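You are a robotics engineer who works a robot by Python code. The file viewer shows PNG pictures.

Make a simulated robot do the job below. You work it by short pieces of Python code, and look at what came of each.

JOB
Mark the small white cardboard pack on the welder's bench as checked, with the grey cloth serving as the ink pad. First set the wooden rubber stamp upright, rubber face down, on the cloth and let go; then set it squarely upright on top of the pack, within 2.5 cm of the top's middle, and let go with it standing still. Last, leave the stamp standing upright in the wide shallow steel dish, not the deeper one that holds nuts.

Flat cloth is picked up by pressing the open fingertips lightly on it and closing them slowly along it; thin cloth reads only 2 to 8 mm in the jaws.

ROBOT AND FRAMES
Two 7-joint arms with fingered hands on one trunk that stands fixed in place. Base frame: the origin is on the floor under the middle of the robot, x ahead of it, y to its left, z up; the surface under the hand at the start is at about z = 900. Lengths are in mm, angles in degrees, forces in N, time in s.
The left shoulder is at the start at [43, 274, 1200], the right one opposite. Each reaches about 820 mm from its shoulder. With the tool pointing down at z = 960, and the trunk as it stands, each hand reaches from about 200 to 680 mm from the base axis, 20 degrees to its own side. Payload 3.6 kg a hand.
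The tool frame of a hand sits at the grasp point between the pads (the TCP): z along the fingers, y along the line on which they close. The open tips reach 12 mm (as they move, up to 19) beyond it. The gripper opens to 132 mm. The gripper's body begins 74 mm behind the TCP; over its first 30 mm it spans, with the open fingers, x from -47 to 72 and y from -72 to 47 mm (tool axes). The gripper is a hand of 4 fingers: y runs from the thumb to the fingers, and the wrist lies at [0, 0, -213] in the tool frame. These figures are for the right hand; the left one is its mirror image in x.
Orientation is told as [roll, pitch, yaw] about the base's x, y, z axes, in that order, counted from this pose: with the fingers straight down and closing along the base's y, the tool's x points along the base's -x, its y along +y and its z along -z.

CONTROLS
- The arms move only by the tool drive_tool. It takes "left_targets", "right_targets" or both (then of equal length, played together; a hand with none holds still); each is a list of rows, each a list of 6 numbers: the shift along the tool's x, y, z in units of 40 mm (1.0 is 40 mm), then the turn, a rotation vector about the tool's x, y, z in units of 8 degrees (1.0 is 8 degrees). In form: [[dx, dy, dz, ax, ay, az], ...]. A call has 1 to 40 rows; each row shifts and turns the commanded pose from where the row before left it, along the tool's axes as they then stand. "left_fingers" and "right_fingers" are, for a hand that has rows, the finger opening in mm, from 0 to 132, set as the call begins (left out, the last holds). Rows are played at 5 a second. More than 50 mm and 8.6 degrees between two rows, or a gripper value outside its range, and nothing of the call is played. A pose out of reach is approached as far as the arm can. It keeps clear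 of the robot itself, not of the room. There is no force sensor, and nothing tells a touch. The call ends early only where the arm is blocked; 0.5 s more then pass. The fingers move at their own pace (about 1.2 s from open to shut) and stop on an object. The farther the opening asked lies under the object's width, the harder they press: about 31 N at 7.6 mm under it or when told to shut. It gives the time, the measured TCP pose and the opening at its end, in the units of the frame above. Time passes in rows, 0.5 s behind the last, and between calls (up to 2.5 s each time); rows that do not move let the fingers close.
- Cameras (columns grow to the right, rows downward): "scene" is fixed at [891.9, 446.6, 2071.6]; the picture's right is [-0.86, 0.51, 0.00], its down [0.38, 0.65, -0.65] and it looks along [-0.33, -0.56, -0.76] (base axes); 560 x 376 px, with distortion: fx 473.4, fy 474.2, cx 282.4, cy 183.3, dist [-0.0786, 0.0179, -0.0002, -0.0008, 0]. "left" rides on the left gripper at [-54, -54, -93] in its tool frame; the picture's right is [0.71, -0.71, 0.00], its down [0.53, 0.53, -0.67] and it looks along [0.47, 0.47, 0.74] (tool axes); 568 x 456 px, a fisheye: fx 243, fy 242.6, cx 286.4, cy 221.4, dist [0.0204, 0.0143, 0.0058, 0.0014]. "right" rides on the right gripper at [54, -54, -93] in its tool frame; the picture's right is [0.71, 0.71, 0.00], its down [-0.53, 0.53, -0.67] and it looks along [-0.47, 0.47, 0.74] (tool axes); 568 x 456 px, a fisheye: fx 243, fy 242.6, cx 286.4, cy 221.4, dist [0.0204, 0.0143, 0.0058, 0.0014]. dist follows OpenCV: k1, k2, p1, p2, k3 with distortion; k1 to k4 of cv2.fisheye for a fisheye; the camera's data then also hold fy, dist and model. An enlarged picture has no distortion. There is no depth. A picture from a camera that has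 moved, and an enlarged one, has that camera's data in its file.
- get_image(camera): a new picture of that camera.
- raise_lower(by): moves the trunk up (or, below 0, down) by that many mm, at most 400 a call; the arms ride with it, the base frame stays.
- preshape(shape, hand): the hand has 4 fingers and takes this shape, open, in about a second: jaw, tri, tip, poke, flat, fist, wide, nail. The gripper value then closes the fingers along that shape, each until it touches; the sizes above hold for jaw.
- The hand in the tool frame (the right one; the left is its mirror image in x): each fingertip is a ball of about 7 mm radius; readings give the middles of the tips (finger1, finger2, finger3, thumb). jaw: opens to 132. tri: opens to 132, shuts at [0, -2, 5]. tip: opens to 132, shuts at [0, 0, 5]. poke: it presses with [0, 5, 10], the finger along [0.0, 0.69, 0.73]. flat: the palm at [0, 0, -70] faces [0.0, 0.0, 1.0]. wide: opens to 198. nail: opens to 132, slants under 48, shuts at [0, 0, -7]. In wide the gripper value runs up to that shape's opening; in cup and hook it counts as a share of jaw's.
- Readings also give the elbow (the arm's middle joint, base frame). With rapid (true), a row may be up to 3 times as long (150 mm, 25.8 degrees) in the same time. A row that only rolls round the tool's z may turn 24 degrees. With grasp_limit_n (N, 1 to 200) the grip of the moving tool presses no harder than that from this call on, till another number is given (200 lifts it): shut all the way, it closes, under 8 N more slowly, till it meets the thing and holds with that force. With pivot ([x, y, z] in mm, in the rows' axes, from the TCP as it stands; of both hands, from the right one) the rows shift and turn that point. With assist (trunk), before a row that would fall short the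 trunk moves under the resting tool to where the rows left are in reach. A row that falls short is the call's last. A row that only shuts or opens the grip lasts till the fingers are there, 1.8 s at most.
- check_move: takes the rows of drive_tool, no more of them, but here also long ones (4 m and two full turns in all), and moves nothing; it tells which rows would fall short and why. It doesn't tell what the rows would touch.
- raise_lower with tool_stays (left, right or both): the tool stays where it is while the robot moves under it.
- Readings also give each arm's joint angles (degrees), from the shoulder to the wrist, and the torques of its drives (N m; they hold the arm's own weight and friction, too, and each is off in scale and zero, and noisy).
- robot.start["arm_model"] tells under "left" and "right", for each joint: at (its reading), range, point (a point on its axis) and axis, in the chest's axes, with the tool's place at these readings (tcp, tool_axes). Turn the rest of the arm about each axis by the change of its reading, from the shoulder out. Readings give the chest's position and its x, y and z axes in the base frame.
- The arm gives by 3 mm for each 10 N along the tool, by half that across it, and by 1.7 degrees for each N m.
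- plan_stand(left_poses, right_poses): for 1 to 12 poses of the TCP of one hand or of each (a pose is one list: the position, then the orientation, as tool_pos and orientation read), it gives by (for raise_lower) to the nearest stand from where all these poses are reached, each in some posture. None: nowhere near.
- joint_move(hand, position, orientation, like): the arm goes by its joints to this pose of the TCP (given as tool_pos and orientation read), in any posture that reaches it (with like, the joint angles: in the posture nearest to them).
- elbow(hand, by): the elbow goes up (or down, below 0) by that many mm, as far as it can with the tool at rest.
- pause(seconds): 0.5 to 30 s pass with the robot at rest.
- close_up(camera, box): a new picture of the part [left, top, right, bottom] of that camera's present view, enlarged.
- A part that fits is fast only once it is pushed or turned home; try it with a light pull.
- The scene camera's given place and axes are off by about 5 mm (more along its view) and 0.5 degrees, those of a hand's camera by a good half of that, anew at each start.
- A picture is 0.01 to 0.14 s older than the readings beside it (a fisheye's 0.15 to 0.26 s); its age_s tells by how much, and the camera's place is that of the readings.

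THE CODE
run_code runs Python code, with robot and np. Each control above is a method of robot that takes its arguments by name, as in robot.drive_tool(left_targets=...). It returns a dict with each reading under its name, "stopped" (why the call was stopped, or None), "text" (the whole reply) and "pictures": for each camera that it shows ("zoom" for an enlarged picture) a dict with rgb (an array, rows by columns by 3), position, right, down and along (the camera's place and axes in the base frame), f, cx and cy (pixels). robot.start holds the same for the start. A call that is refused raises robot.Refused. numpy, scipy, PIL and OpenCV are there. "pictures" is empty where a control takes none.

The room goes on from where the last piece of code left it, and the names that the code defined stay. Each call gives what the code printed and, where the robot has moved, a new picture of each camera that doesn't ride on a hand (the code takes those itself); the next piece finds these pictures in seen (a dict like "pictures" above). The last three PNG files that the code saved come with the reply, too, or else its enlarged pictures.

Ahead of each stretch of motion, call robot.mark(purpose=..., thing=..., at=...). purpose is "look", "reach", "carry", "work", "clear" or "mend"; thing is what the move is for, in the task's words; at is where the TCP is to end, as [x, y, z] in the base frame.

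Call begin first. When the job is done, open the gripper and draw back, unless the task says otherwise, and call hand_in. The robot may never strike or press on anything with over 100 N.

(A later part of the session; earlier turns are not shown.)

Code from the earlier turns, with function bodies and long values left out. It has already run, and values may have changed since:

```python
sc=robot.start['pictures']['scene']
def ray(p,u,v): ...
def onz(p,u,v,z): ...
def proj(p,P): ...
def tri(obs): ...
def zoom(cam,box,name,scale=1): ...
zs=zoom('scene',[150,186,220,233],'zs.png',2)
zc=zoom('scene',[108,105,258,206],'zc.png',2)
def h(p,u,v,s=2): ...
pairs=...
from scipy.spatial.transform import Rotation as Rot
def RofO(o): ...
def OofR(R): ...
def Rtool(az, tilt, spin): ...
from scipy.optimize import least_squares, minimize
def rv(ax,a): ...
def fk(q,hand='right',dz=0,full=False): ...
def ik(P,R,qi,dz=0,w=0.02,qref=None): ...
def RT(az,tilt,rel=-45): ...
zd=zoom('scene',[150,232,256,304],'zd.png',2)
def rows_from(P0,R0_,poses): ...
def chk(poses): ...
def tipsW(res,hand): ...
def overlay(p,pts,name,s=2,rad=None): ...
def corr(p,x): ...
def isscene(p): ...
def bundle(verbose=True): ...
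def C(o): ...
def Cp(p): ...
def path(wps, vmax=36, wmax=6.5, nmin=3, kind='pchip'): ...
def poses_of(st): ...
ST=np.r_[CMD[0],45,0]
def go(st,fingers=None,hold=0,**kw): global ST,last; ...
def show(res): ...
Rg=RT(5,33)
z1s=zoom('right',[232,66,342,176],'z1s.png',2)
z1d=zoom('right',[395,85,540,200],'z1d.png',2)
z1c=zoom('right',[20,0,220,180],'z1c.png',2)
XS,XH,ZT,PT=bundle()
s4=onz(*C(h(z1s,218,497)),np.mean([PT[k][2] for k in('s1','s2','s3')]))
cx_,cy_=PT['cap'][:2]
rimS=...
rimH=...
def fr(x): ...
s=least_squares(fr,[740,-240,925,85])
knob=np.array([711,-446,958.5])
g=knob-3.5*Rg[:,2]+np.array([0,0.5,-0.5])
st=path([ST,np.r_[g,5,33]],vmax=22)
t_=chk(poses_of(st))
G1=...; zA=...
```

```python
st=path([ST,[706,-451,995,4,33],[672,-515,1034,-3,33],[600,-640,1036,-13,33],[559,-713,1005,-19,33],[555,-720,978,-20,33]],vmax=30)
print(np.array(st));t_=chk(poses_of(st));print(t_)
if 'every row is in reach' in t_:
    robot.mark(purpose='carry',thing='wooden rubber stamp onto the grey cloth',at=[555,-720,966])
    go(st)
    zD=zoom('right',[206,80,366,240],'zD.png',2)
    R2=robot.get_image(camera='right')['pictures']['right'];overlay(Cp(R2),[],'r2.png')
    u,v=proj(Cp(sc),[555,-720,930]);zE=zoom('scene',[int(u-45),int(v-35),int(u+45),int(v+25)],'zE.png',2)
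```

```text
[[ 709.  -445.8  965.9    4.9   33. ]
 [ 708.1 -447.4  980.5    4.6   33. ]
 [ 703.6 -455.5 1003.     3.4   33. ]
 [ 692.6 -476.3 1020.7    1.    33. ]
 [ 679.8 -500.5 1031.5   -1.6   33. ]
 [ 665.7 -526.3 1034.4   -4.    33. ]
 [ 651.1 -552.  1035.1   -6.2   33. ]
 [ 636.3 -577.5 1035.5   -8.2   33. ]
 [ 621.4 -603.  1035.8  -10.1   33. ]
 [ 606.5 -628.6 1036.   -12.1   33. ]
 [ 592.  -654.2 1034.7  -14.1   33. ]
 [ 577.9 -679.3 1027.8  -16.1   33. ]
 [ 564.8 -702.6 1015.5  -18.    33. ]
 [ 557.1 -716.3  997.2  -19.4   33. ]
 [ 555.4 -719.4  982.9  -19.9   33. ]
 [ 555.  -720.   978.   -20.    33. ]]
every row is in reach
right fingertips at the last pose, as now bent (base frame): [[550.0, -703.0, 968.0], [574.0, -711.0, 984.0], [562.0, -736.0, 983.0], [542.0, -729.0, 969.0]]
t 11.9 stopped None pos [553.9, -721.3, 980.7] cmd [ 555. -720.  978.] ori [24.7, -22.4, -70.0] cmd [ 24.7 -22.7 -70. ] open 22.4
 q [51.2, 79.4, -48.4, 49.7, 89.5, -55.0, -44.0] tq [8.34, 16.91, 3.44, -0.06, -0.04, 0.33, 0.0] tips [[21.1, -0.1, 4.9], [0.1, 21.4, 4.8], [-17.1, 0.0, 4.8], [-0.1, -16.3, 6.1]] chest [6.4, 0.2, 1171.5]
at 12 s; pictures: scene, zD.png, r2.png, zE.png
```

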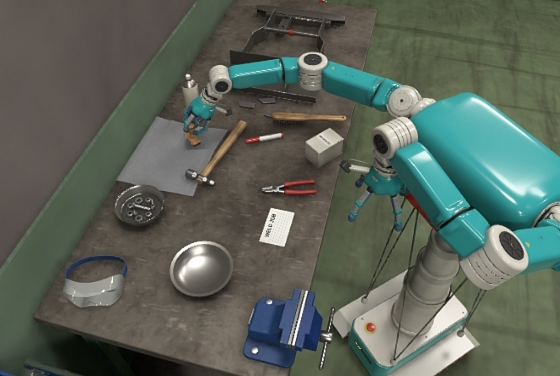

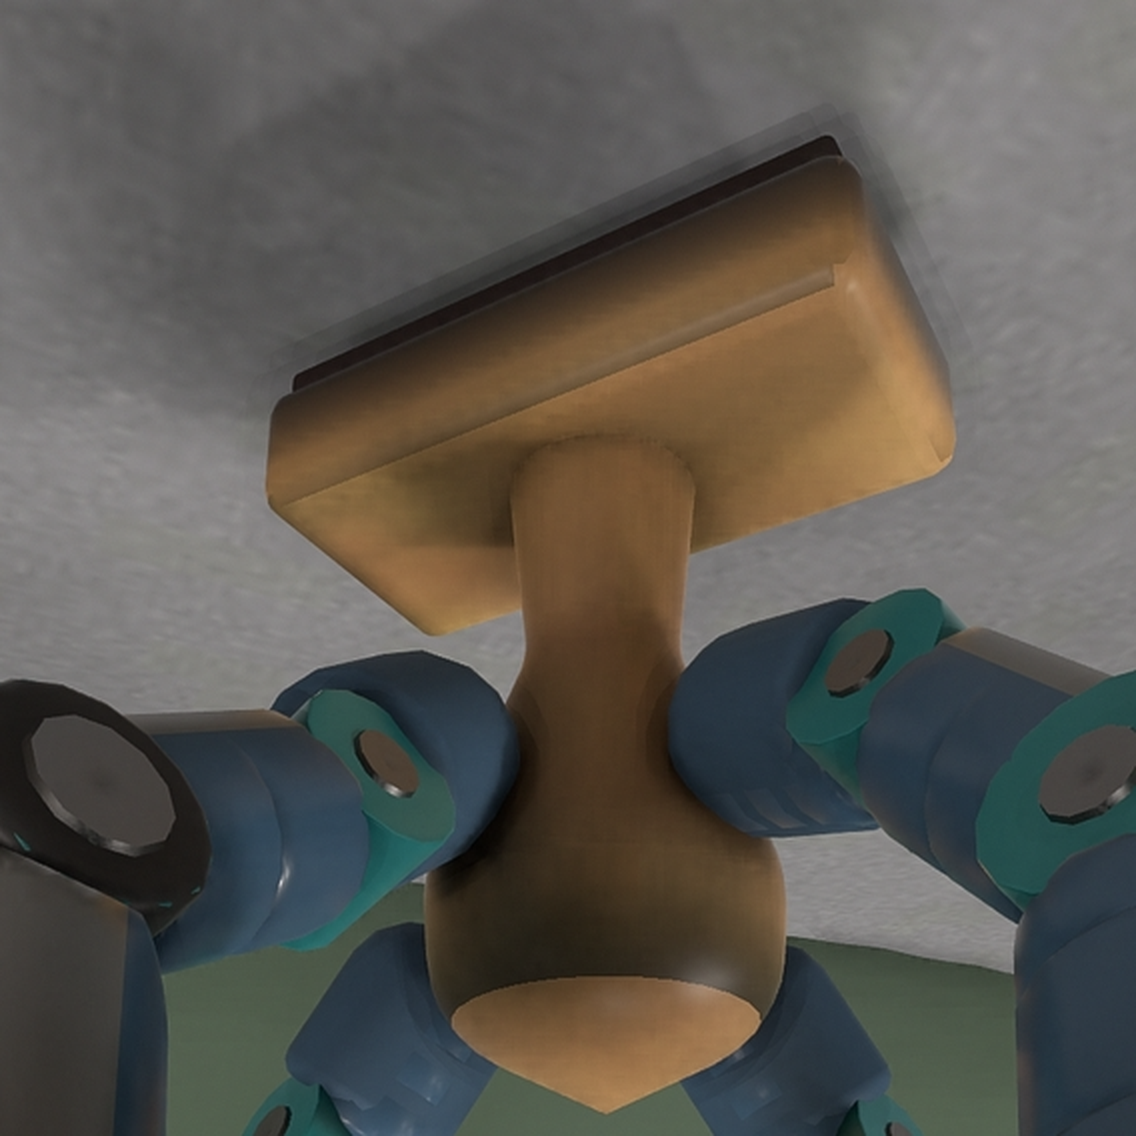

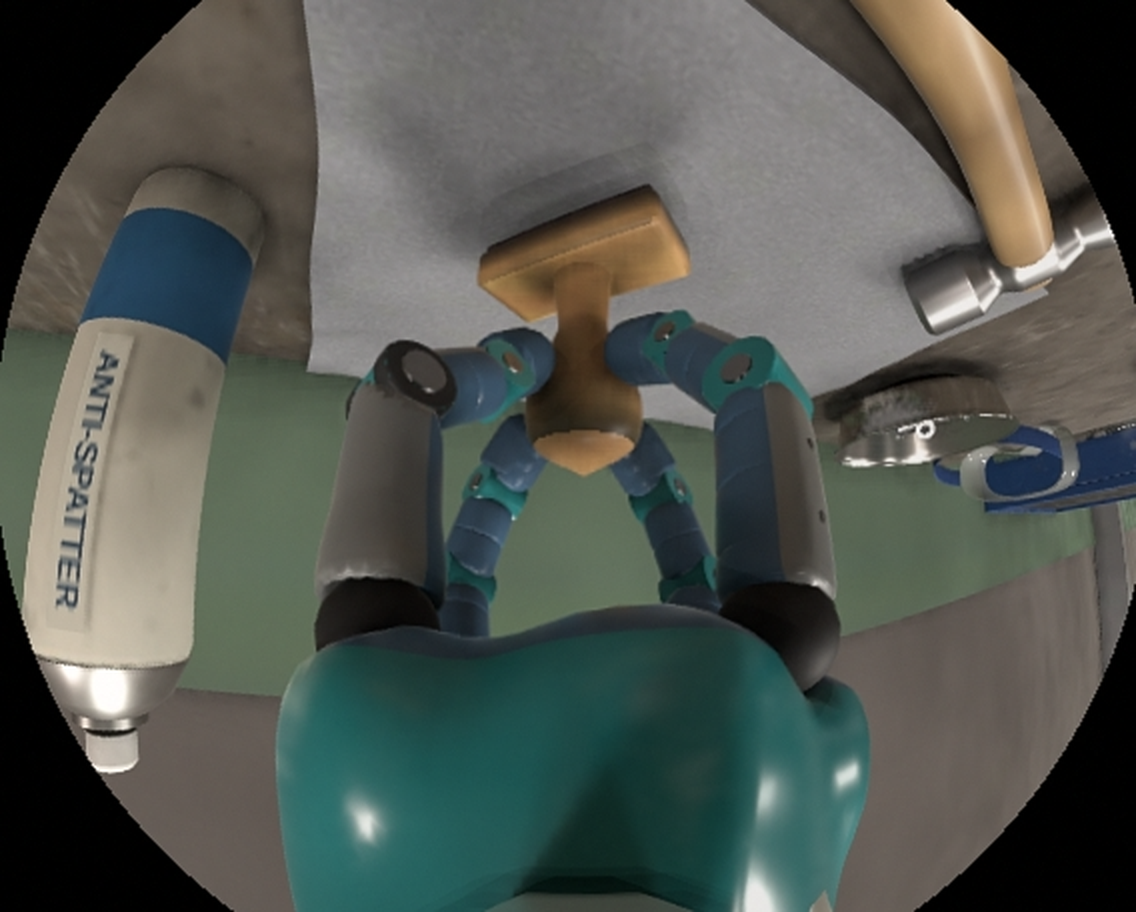

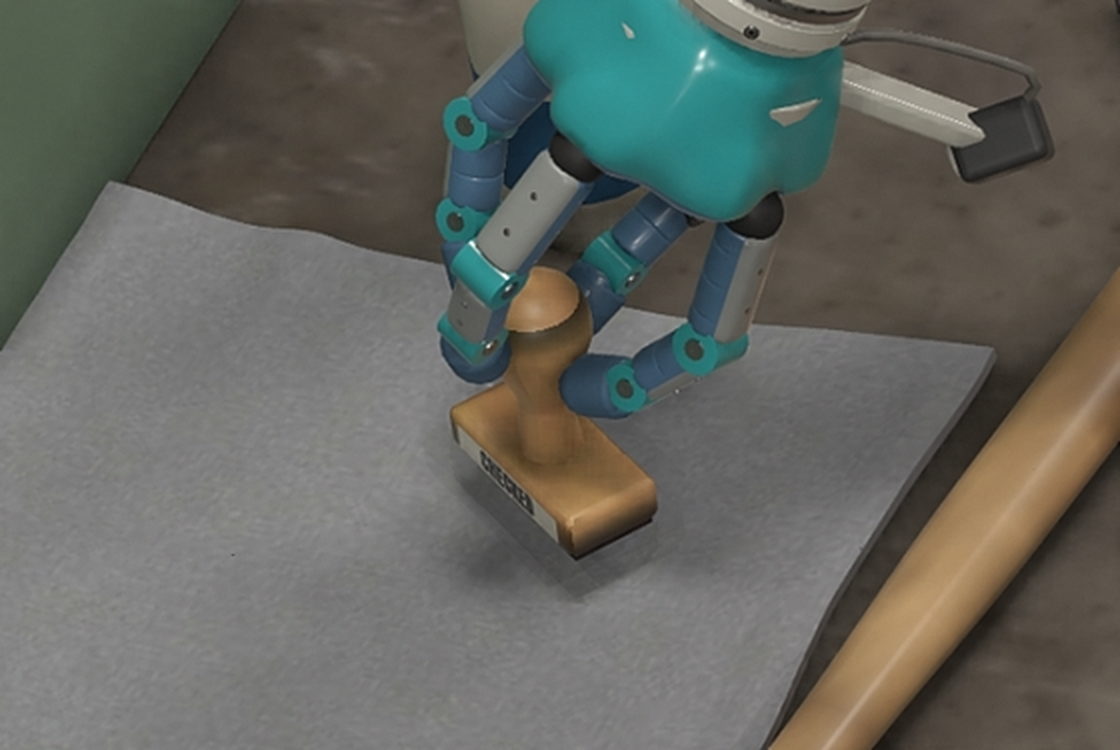

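```python
ax0=np.array([711,-446.1])
featA=dict(r1=(839,114),r2=(283,342),t1=(843,272),t2=(938,458),t3=(424,610),t4=(268,479),apex=(599,1105),capL=(445,1014),capR=(754,1012),capN=(598,971))
MOD={}
for k,(u,v) in featA.items():
    o=C(h(zA,u,v))
    if k[0]=='r':X=onz(*o,ZT)
    elif k[0]=='t':X=onz(*o,914.3)
    else:
        oo,d=ray(*o);t=((ax0-oo[:2])@d[:2])/(d[:2]@d[:2])
        if k=='capN': t-=13.1/np.linalg.norm(d[:2])
        X=oo+t*d
    MOD[k]=X-np.r_[ax0,ZT];print(k,MOD[k])
def fitstamp(obs,P0,yaw0):
    def f(x):
        R=Rot.from_rotvec([x[3],x[4],0],degrees=True).as_matrix()@Rot.from_euler('z',x[5],degrees=True).as_matrix()
        out=[]
        for k,o in obs:
            oo,d=ray(*C(o));out.append(np.cross(x[:3]+R@MOD[k]-oo,d))
        return np.concatenate(out)
    s=least_squares(f,np.r_[P0,0,0,yaw0]);x=s.x
    R=Rot.from_rotvec([x[3],x[4],0],degrees=True).as_matrix()@Rot.from_euler('z',x[5],degrees=True).as_matrix()
    cs=[x[:3]+R@c for c in (MOD['r1'],MOD['r2'],-MOD['r1'],-MOD['r2'])]
    print('face centre',x[:3],'tilt about x,y',x[3:5],'yaw',round(x[5],1),'rms',np.sqrt((s.fun**2).mean()).round(2),'corner z',np.array([c[2] for c in cs]),'knob',x[:3]+R@[0,0,60.2])
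    return x,R
featD=dict(r1=(831,135),r2=(294,376),t1=(834,284),t2=(938,473),t3=(437,636),t4=(282,505),apex=(607,1114),capL=(453,1021),capR=(762,1020),capN=(606,976))
xD,RD=fitstamp([(k,h(zD,*uv)) for k,uv in featD.items()],[555,-720,915],-25)
xD2,RD2=fitstamp([(k,h(zD,*uv)) for k,uv in featD.items()]+[('t2',h(zE,571,523)),('t3',h(zE,453,409)),('t1',h(zE,650,482))],[555,-720,915],-25)
z2c=zoom('right',[130,0,230,200],'z2c.png',2)
print('cloth corner',tri([C(h(R2,310,372)),C(h(zE,110,182))]))
```

```text
r1 [-27.4  19.3   0. ]
r2 [  2.8 -28.1   0. ]
t1 [-28.2  18.7  16. ]
t2 [-6.3 33.3 16. ]
t3 [ 24.4 -14.3  16. ]
t4 [  1.9 -28.6  16. ]
apex [-0.2  2.2 76.1]
capL [ -0.1 -10.8  68.5]
capR [-3.2 15.  68.6]
capN [-13.3   0.9  68.4]
face centre [ 560.2 -724.9  916.6] tilt about x,y [-1.  -1.8] yaw -23.3 rms 0.11 corner z [915.6 916.8 917.7 916.5] knob [ 558.3 -723.9  976.8]
face centre [ 561.3 -725.2  915.9] tilt about x,y [-1.  -1.7] yaw -23.1 rms 0.33 corner z [915.  916.2 916.9 915.7] knob [ 559.5 -724.2  976.1]
cloth corner (array([ 621.1, -922.3,  903. ]), [0.030436682948162794, 0.03043668294805787])
at 12 s; pictures: z2c.png
```

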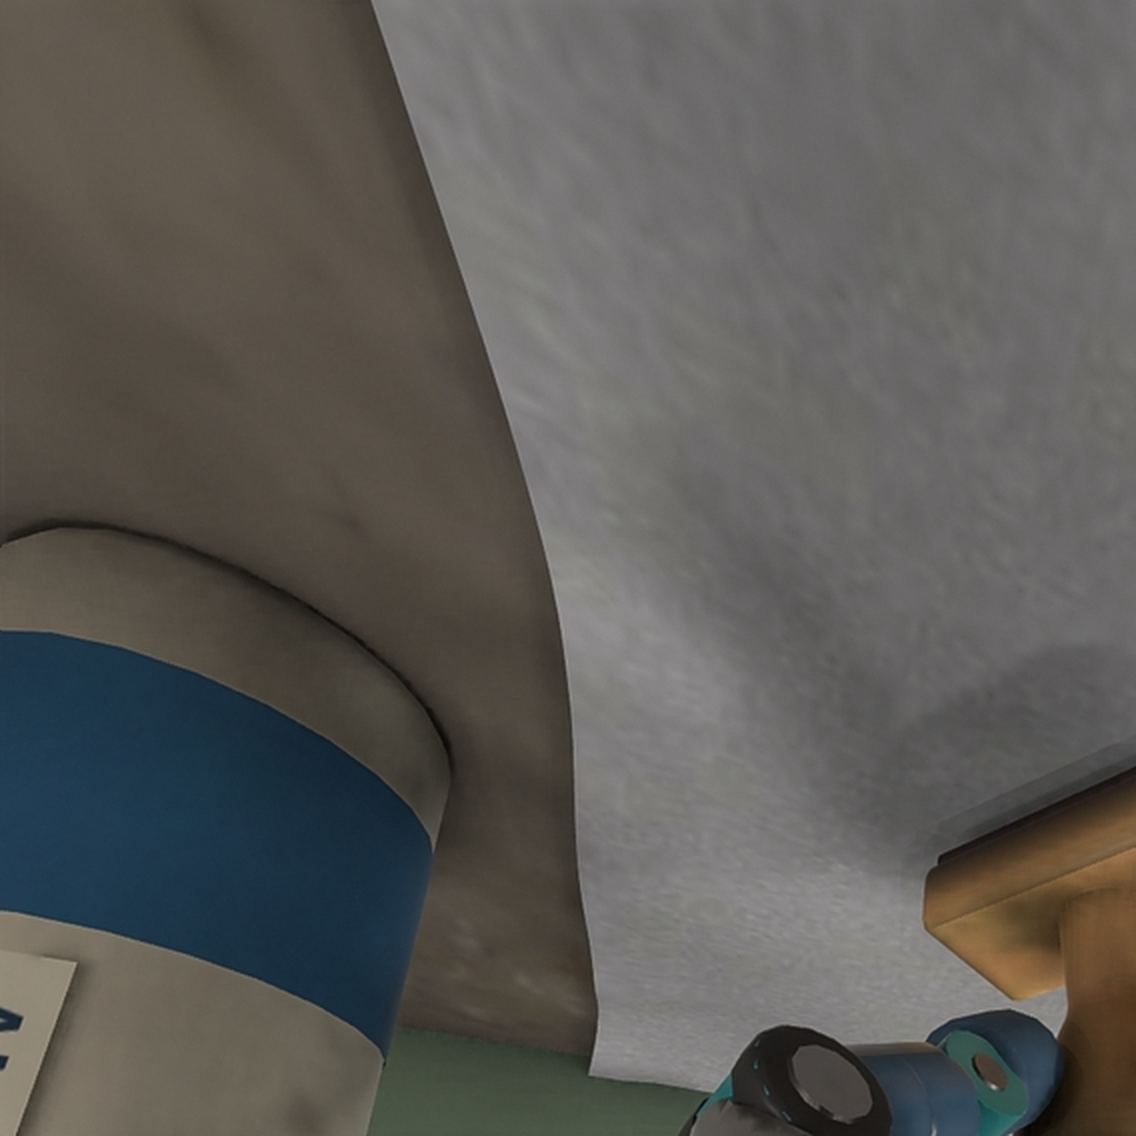

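```python
st=path([ST,[555,-720,963.2,-20,31]],vmax=8)
t_=chk(poses_of(st));print(t_)
if 'every row is in reach' in t_:
    go(st)
    zF=zoom('right',[206,80,366,240],'zF.png',2)
    u,v=proj(Cp(sc),[555,-720,930]);boxC=[int(u-45),int(v-35),int(u+45),int(v+25)];zG=zoom('scene',boxC,'zG.png',2)
```

```text
every row is in reach
right fingertips at the last pose, as now bent (base frame): [[549.0, -703.0, 954.0], [573.0, -711.0, 969.0], [562.0, -736.0, 967.0], [543.0, -729.0, 954.0]]
t 13.4 stopped None pos [552.4, -718.5, 967.2] cmd [ 555.  -720.   963.2] ori [23.0, -21.2, -69.3] cmd [ 23.  -21.4 -69.4] open 22.4
 q [51.9, 77.3, -48.9, 46.8, 89.0, -56.5, -45.1] tq [8.11, 14.94, 2.83, -0.08, 0.02, 0.12, -0.02] tips [[21.1, -0.1, 4.9], [0.1, 21.4, 4.8], [-17.1, 0.0, 4.8], [0.3, -17.1, 4.9]] chest [6.4, 0.3, 1171.5]
at 13 s; pictures: scene, zF.png, zG.png
```

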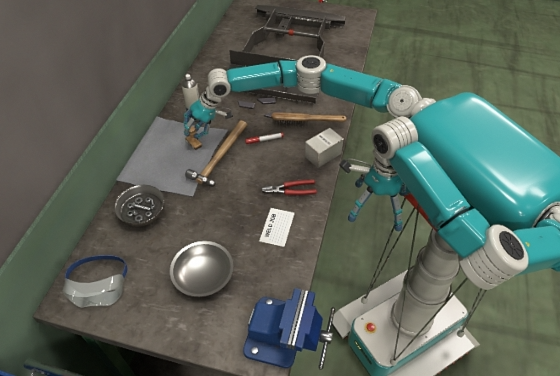

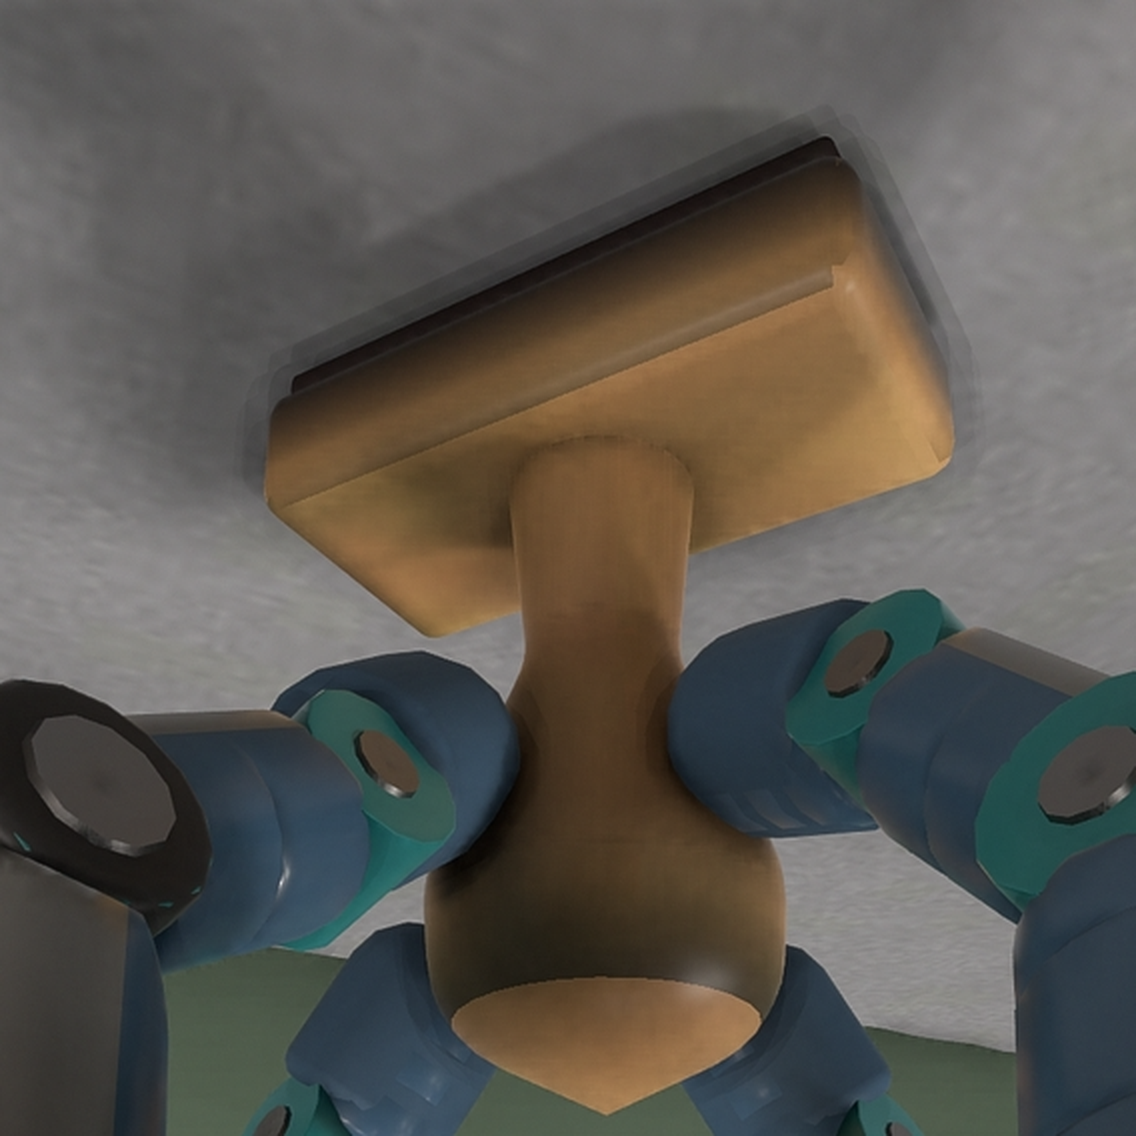

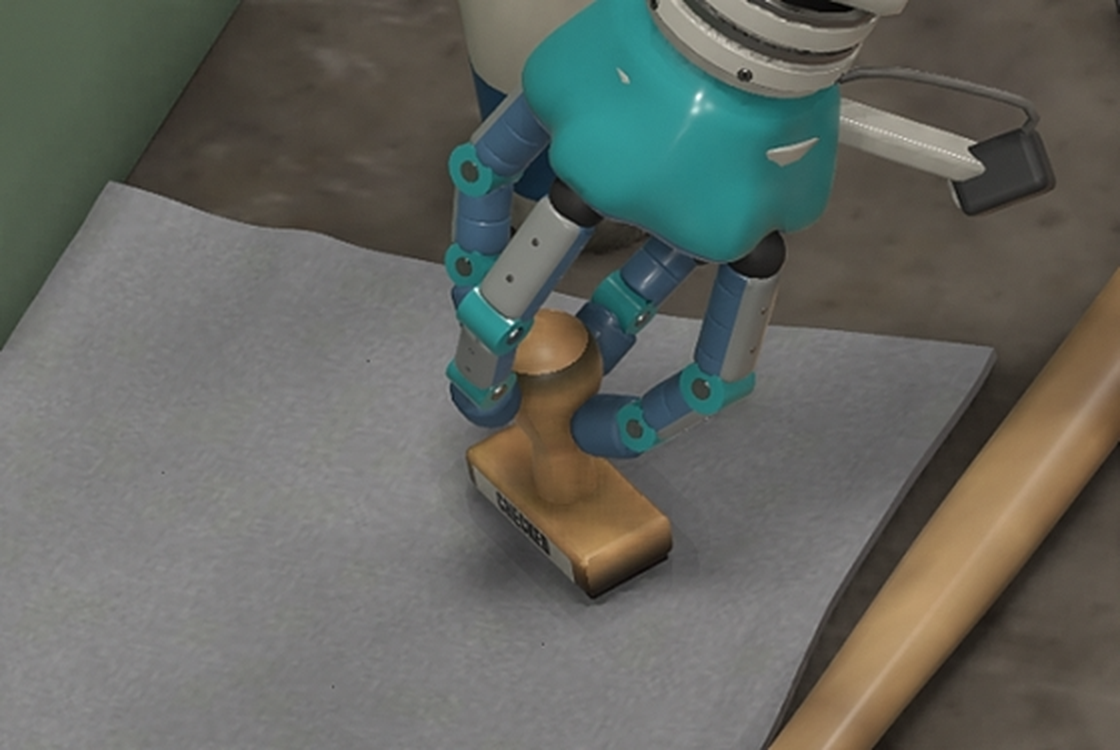

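```python
go([np.array([555,-720,961.2,-20,31.])])
zH=zoom('right',[206,80,366,240],'zH.png',2)
robot.mark(purpose='clear',thing='let go of the wooden rubber stamp on the grey cloth',at=[555,-720,961.2])
last=robot.drive_tool(right_targets=[[0]*6]*6,right_fingers=90);show(last)
zI=zoom('right',[206,80,366,240],'zI.png',2)
zJ=zoom('scene',boxC,'zJ.png',2)
```

```text
t 14.1 stopped None pos [553.0, -718.3, 965.3] cmd [ 555.  -720.   961.2] ori [23.3, -21.5, -69.5] cmd [ 23.  -21.4 -69.4] open 22.8
 q [51.7, 77.2, -48.8, 47.0, 88.9, -56.0, -44.9] tq [6.67, 14.63, 2.53, 0.01, -0.04, -0.03, 0.0] tips [[21.1, -0.1, 4.9], [0.1, 21.4, 4.8], [-17.1, 0.0, 4.8], [0.3, -17.1, 4.9]] chest [6.2, 0.4, 1171.5]
t 16.5 stopped None pos [553.2, -718.8, 963.1] cmd [ 555.  -720.   961.2] ori [23.1, -21.2, -69.3] cmd [ 23.  -21.4 -69.4] open 88.7
 q [51.6, 77.2, -48.9, 46.9, 88.9, -56.0, -44.9] tq [8.13, 16.12, 3.18, -0.01, -0.06, 0.28, 0.0] tips [[51.0, 0.0, 5.7], [0.4, 52.2, 5.2], [-52.1, -0.1, 4.8], [-0.3, -51.3, 4.4]] chest [6.4, 0.2, 1171.5]
at 17 s; pictures: scene, zH.png, zI.png, zJ.png
```

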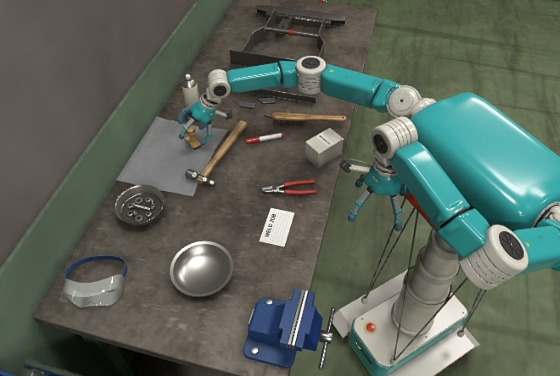

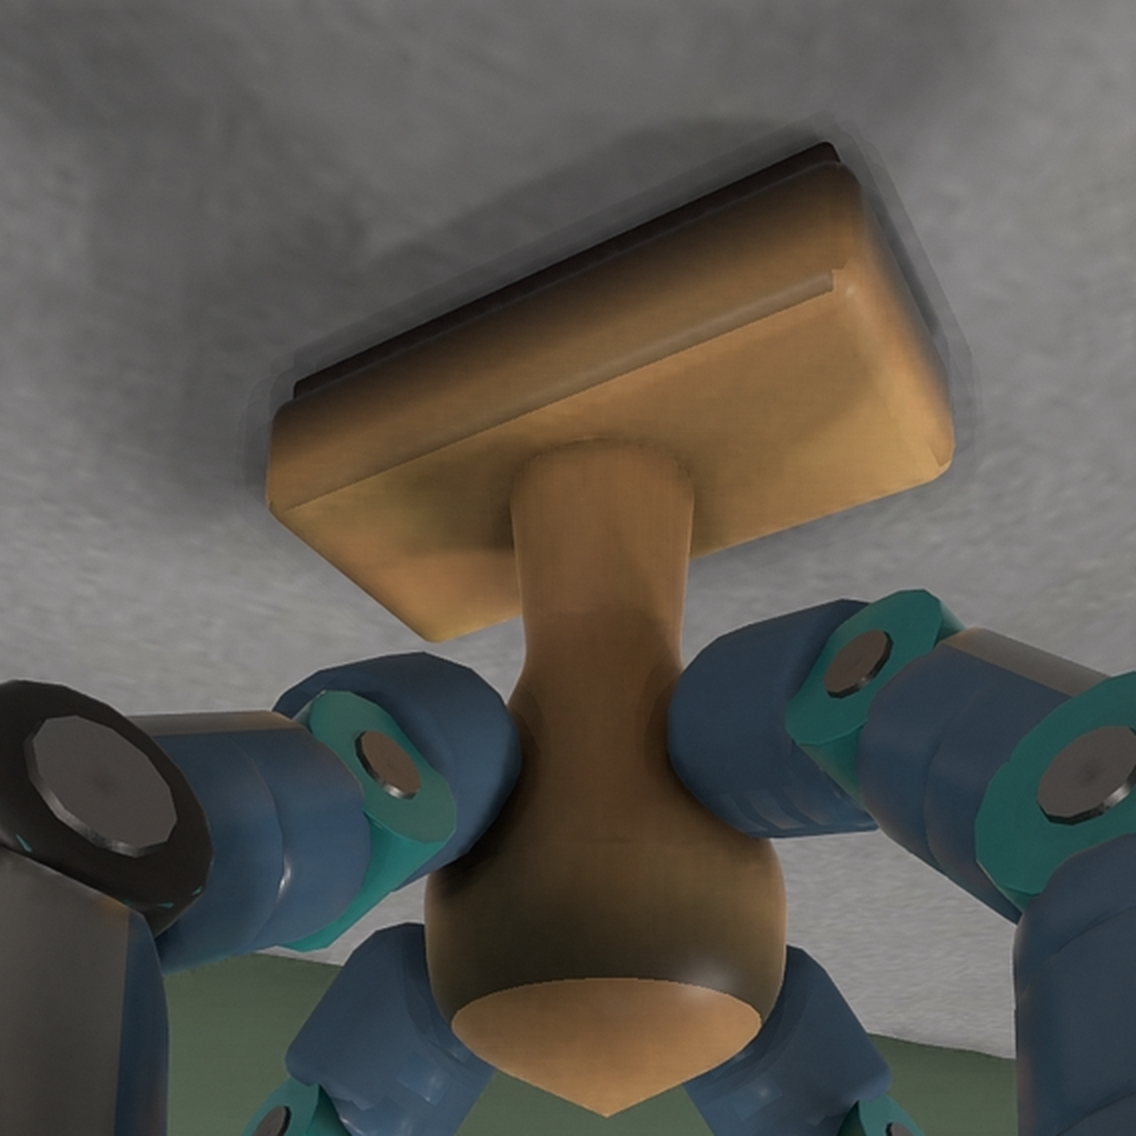

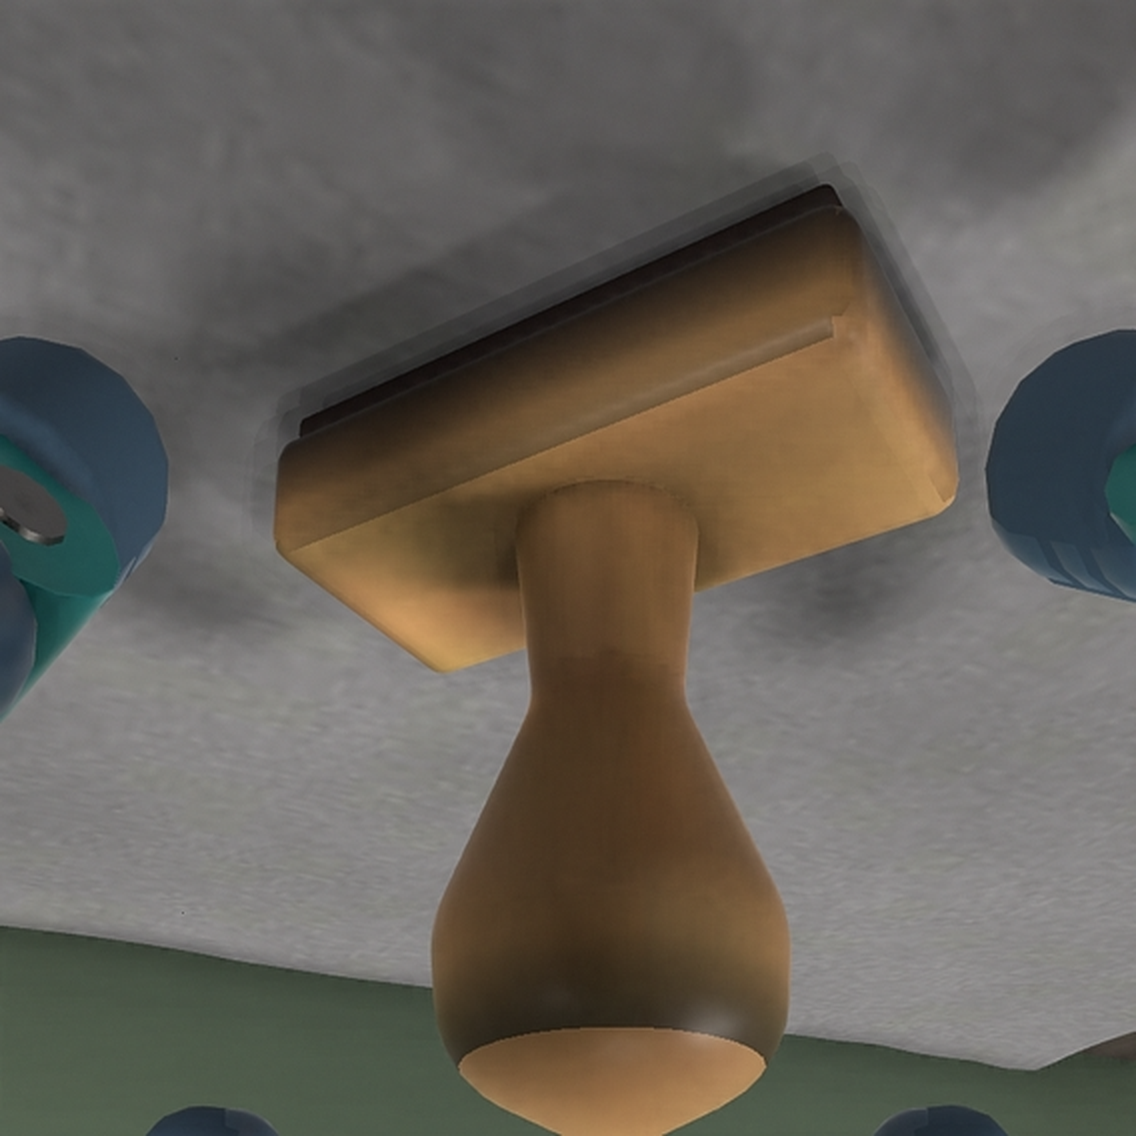

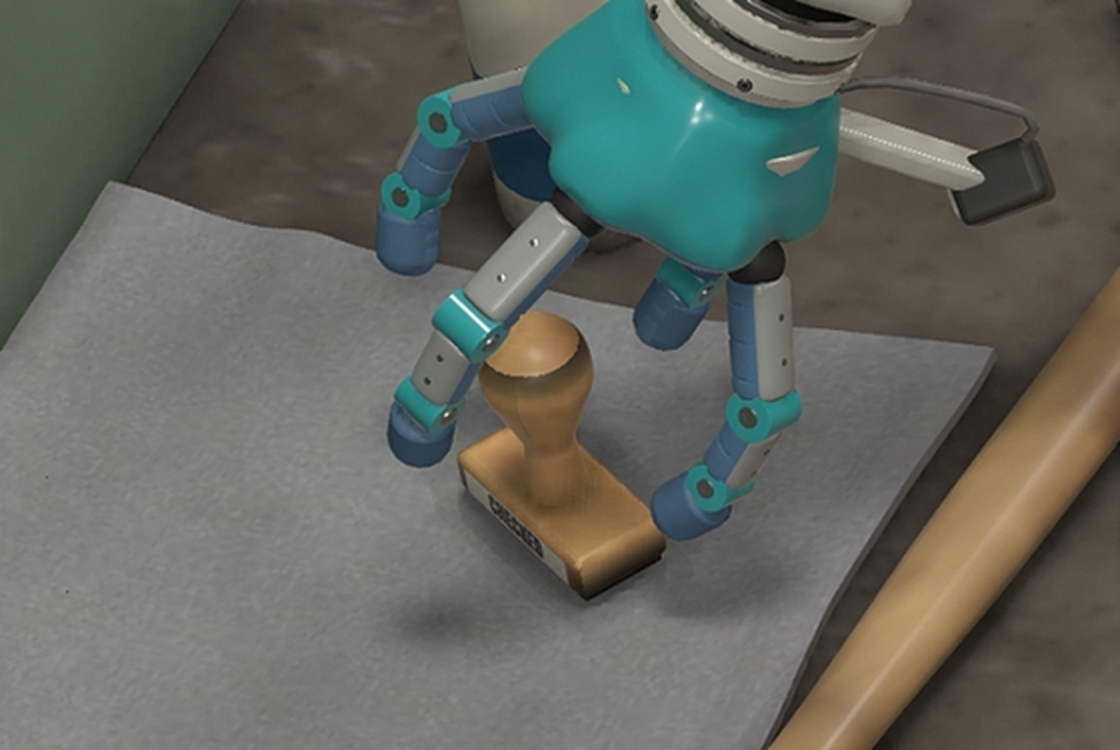

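```python
featI=dict(r1=(831,183),r2=(302,420),t1=(833,336),t2=(941,510),t3=(444,672),t4=(289,552),capL=(460,1068),capR=(766,1066),capN=(612,1027))
xI,RI=fitstamp([(k,h(zI,*uv)) for k,uv in featI.items()],[555,-720,903],-25)
print('tips',np.array(tipsW(last,'right')))
# first grip: stamp knob seen from the TCP (measured), in the heading's frame
kn1=np.r_[ax0,ZT+60.2]-np.array(G1['right_tool_pos']);print('first grip',kn1)
knI=xI[:3]+RI@[0,0,60.2]
want=knI-Rot.from_euler('z',-25,degrees=True).apply(kn1);print('want measured',want,'now',last['right_tool_pos'])
pc=(PT['b1']+PT['b3'])/2;print('pack top middle',pc,np.degrees(np.arctan2(*(PT['b2']-PT['b3'])[1::-1])))
st=path([ST,[549,-714,1000,-18,31],[490,-660,1055,-2,31],[330,-535,1080,38,31],[215,-462,1073,64,31],[195,-451,1048,68,31]],vmax=34,wmax=7)
q=np.array(last['right_joint angles'])
for w in st:
    q,e,er=ik(w[:3],RT(w[3],w[4]),q);print(w,q,round(e,1))
print(chk(poses_of(st)))
```

```text
face centre [ 559.1 -720.5  903.8] tilt about x,y [-0.3  0.5] yaw -22.5 rms 0.12 corner z [903.8 904.1 903.8 903.6] knob [ 559.7 -720.1  964. ]
tips [[ 539.2 -675.3  939.8]
 [ 597.9 -695.4  977.6]
 [ 572.6 -765.1  977.8]
 [ 513.9 -743.3  940.7]]
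first grip [ 3.5 -0.4 -4.8]
want measured [ 556.7 -718.3  968.9] now [553.2, -718.8, 963.1]
pack top middle [ 197.  -448.6  969.2] 7.983435468919745
[ 554.8 -719.7  966.6  -19.9   31. ] [ 52.   76.5 -48.8  45.4  89.1 -56.1 -46.1] 0.0
[ 553.  -717.9  982.5  -19.3   31. ] [ 52.7  78.1 -48.6  47.2  89.3 -57.7 -45.9] 0.0
[ 546.1 -711.2 1007.4  -17.1   31. ] [ 52.8  81.6 -47.7  51.8  90.5 -59.9 -46. ] 0.0
[ 529.4 -695.4 1029.8  -12.5   31. ] [ 50.   87.4 -46.1  60.4  94.3 -60.8 -47.1] 0.0
[ 508.8 -676.6 1045.9   -7.    31. ] [ 46.2  93.5 -44.5  68.8  99.8 -60.2 -49.8] 0.0
[ 485.9 -656.5 1056.3   -0.9   31. ] [ 41.9  99.8 -43.7  76.5 107.  -57.9 -54.3] 0.0
[ 461.8 -636.2 1063.1    5.3   31. ] [ 38.3 106.4 -44.6  83.3 115.6 -54.6 -61.1] 0.0
[ 437.3 -616.1 1068.7   11.6   31. ] [ 37.  112.8 -47.5  89.4 124.7 -51.4 -69.6] 0.0
[ 412.3 -596.2 1073.3   17.9   31. ] [ 38.  118.5 -52.   95.1 132.8 -49.5 -78.9] 0.0
[ 386.9 -576.6 1076.7   24.2   31. ] [ 40.5 123.3 -56.7 100.3 139.1 -49.1 -88. ] 0.0
[ 361.2 -557.4 1079.    30.5   31. ] [ 43.6 127.4 -61.1 105.1 143.7 -49.7 -96.5] 0.0
[ 335.  -538.5 1080.    36.8   31. ] [  46.6  131.1  -65.   109.7  147.   -51.1 -104.2] 0.0
[ 308.5 -520.3 1079.8   43.1   31. ] [  49.5  134.6  -68.5  114.1  149.1  -52.9 -111.3] 0.0
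[ 281.5 -502.7 1079.    49.3   31. ] [  52.   138.   -71.6  118.2  150.4  -55.1 -117.9] 0.0
[ 254.2 -485.5 1077.5   55.5   31. ] [  54.3  141.4  -74.3  122.3  150.9  -57.4 -124.1] 0.0
[ 226.8 -468.9 1074.8   61.5   31. ] [  56.3  144.7  -76.9  126.3  150.8  -59.7 -129.9] 0.0
[ 205.8 -456.8 1065.6   65.9   31. ] [  57.3  146.8  -79.7  129.6  150.   -60.3 -134.6] 0.0
[ 197.7 -452.4 1052.5   67.5   31. ] [  57.3  146.8  -82.3  131.2  148.8  -58.7 -137. ] 0.0
[ 195. -451. 1048.   68.   31.] [  57.3  146.8  -83.2  131.7  148.4  -58.1 -137.7] 0.0
every row is in reach
right fingertips at the last pose, as now bent (base frame): [[149.0, -463.0, 1026.0], [172.0, -406.0, 1065.0], [240.0, -433.0, 1065.0], [216.0, -491.0, 1027.0]]
at 17 s; pictures: scene
```

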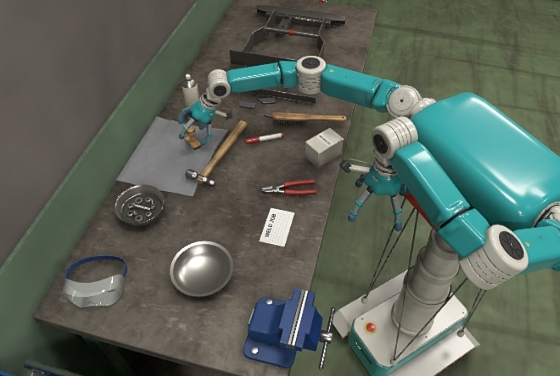

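```python
robot.pause(seconds=1.0)
g=[559.3,-717.2,967.0]
robot.mark(purpose='reach',thing='wooden rubber stamp on the grey cloth',at=g)
go([(ST+np.r_[g,-20,31])/2,np.r_[g,-20,31]],fingers=48)
last=robot.drive_tool(right_targets=[[0]*6],right_fingers=0,grasp_limit_n=12);show(last);G2=last
zK=zoom('right',[206,80,366,240],'zK.png',2)
zL=zoom('scene',boxC,'zL.png',2)
```

```text
t 18.4 stopped None pos [557.1, -717.7, 968.6] cmd [ 559.3 -717.2  967. ] ori [23.1, -21.2, -69.3] cmd [ 23.  -21.4 -69.4] open 55.2
 q [53.0, 76.4, -49.0, 45.7, 88.4, -56.8, -45.2] tq [8.02, 16.42, 3.03, 0.21, -0.11, 0.29, 0.03] tips [[34.0, 0.1, 4.7], [-0.5, 32.7, 5.1], [-33.7, -0.1, 5.6], [0.3, -32.3, 5.1]] chest [6.4, 0.2, 1171.5]
t 19.8 stopped None pos [557.0, -717.5, 968.7] cmd [ 559.3 -717.2  967. ] ori [23.1, -21.2, -69.3] cmd [ 23.  -21.4 -69.4] open 23.0
 q [52.9, 76.5, -49.0, 45.9, 88.3, -56.8, -45.1] tq [8.4, 15.27, 3.12, -0.2, -0.04, 0.35, -0.01] tips [[20.1, -0.3, 4.8], [-0.1, 20.6, 5.0], [-17.7, -0.4, 4.4], [-0.2, -18.2, 6.2]] chest [6.4, 0.2, 1171.5]
at 20 s; pictures: scene, zK.png, zL.png
```

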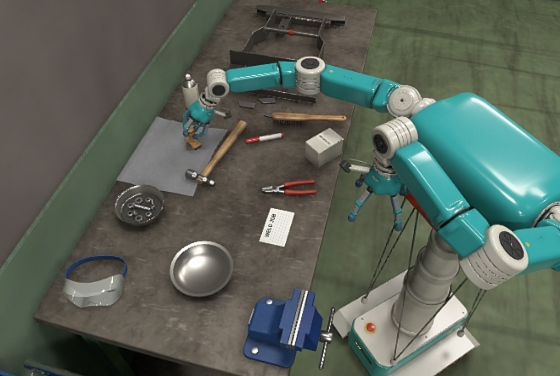

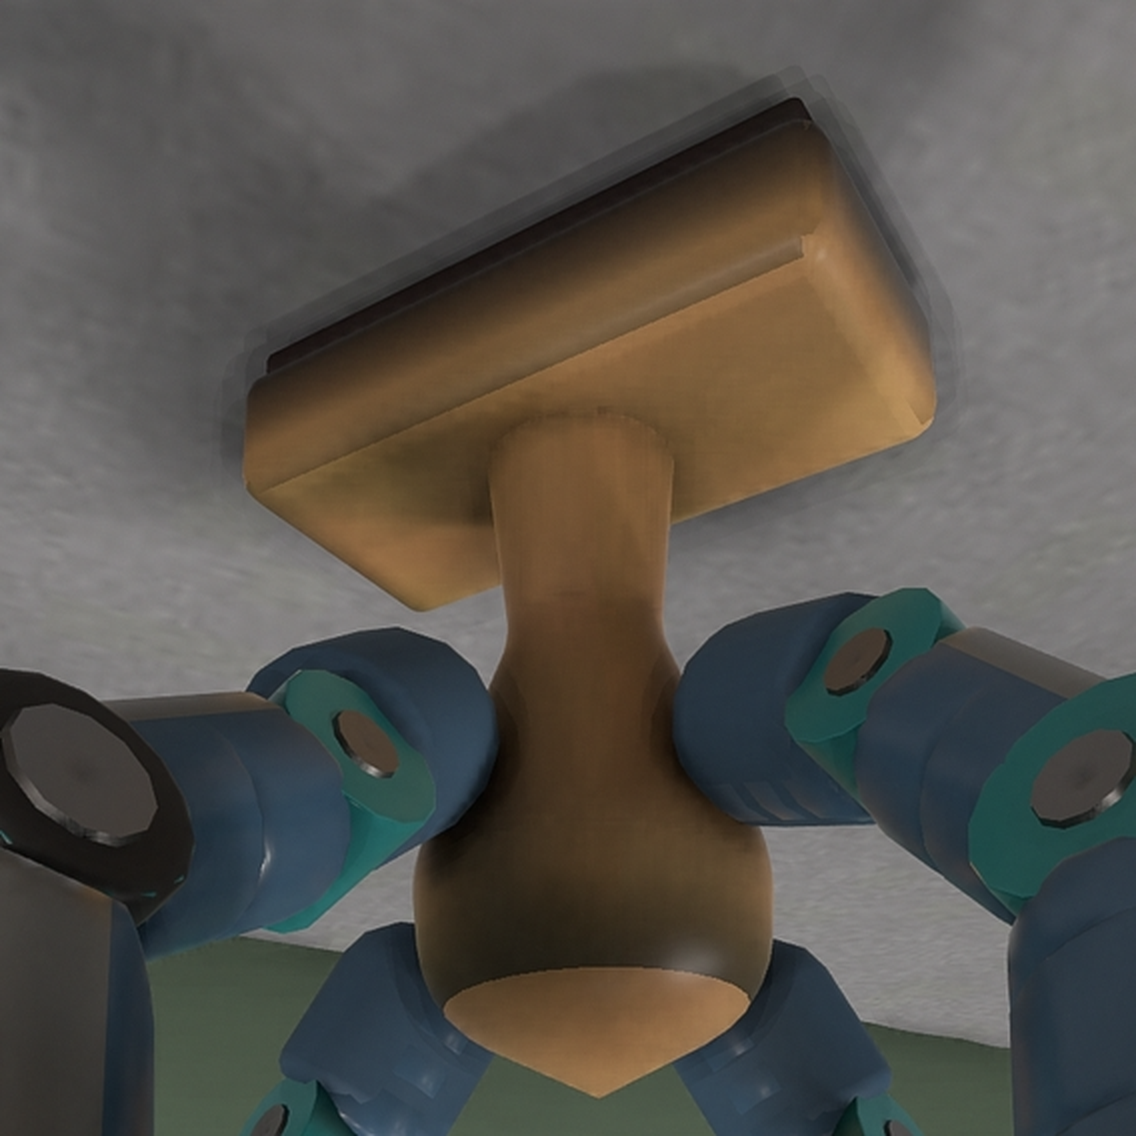

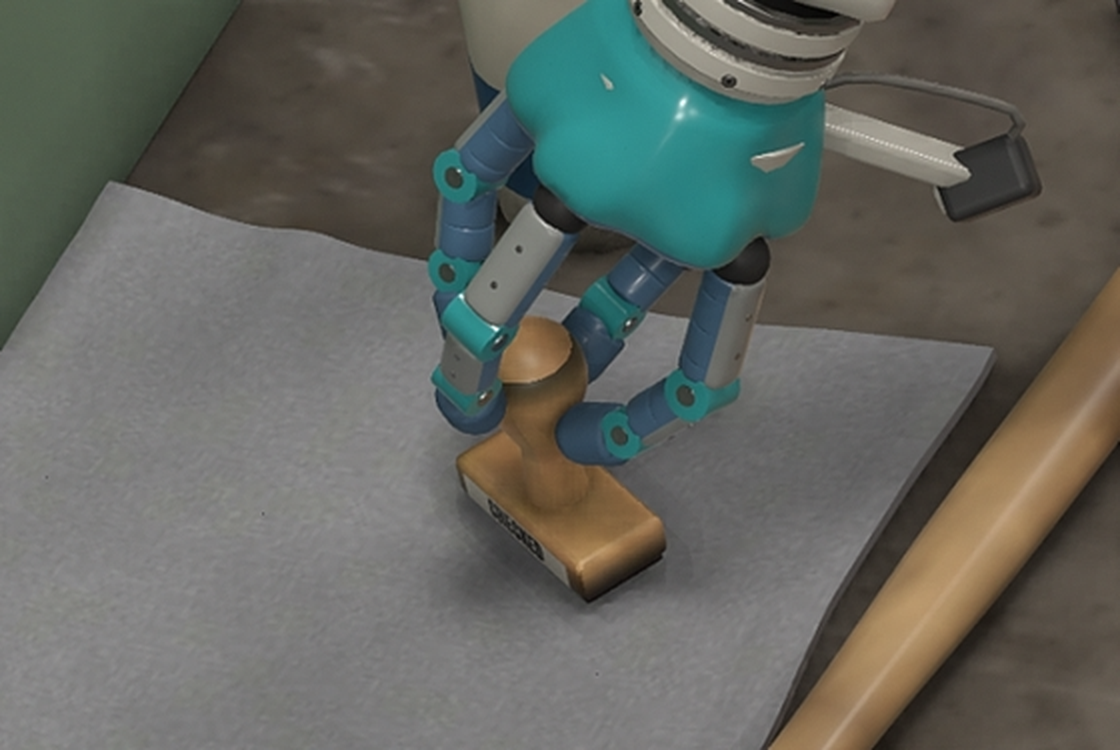

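```python
st=path([ST,[553,-711,1003,-18,31],[492,-658,1056,-1,31],[330,-535,1080,40,31],[216,-463,1073,66,31],[196,-451.5,1049,70,31]],vmax=34,wmax=7)
t_=chk(poses_of(st)+[([196,-451.5,1030],RT(70,29))]);print(t_)
if 'every row is in reach' in t_:
    robot.mark(purpose='carry',thing='wooden rubber stamp onto the small white cardboard pack',at=[196,-451.5,1033])
    go(st)
    print(last['right_elbow'])
    zM=zoom('right',[206,80,366,240],'zM.png',2)
    zN=zoom('right',[176,10,396,230],'zN.png',2)
    boxP=[279,108,369,168];zO=zoom('scene',boxP,'zO.png',2)
```

```text
every row is in reach
right fingertips at the last pose, as now bent (base frame): [[178.0, -456.0, 1021.0], [186.0, -432.0, 1035.0], [211.0, -443.0, 1034.0], [203.0, -463.0, 1021.0]]
t 24.1 stopped None pos [195.7, -451.7, 1052.0] cmd [ 196.  -451.5 1049. ] ori [23.0, -21.4, 20.7] cmd [ 23.  -21.4  20.6] open 23.2
 q [68.0, 146.0, -87.1, 131.0, 142.8, -64.1, -132.6] tq [-0.87, 4.4, 3.41, -1.5, 0.29, -0.03, 0.04] tips [[20.1, -0.3, 4.8], [0.3, 20.1, 5.1], [-17.2, -0.1, 5.2], [-0.3, -17.4, 5.2]] chest [4.2, -0.2, 1173.1]
[-111.9, -508.5, 1330.3]
at 24 s; pictures: scene, zM.png, zN.png, zO.png
```

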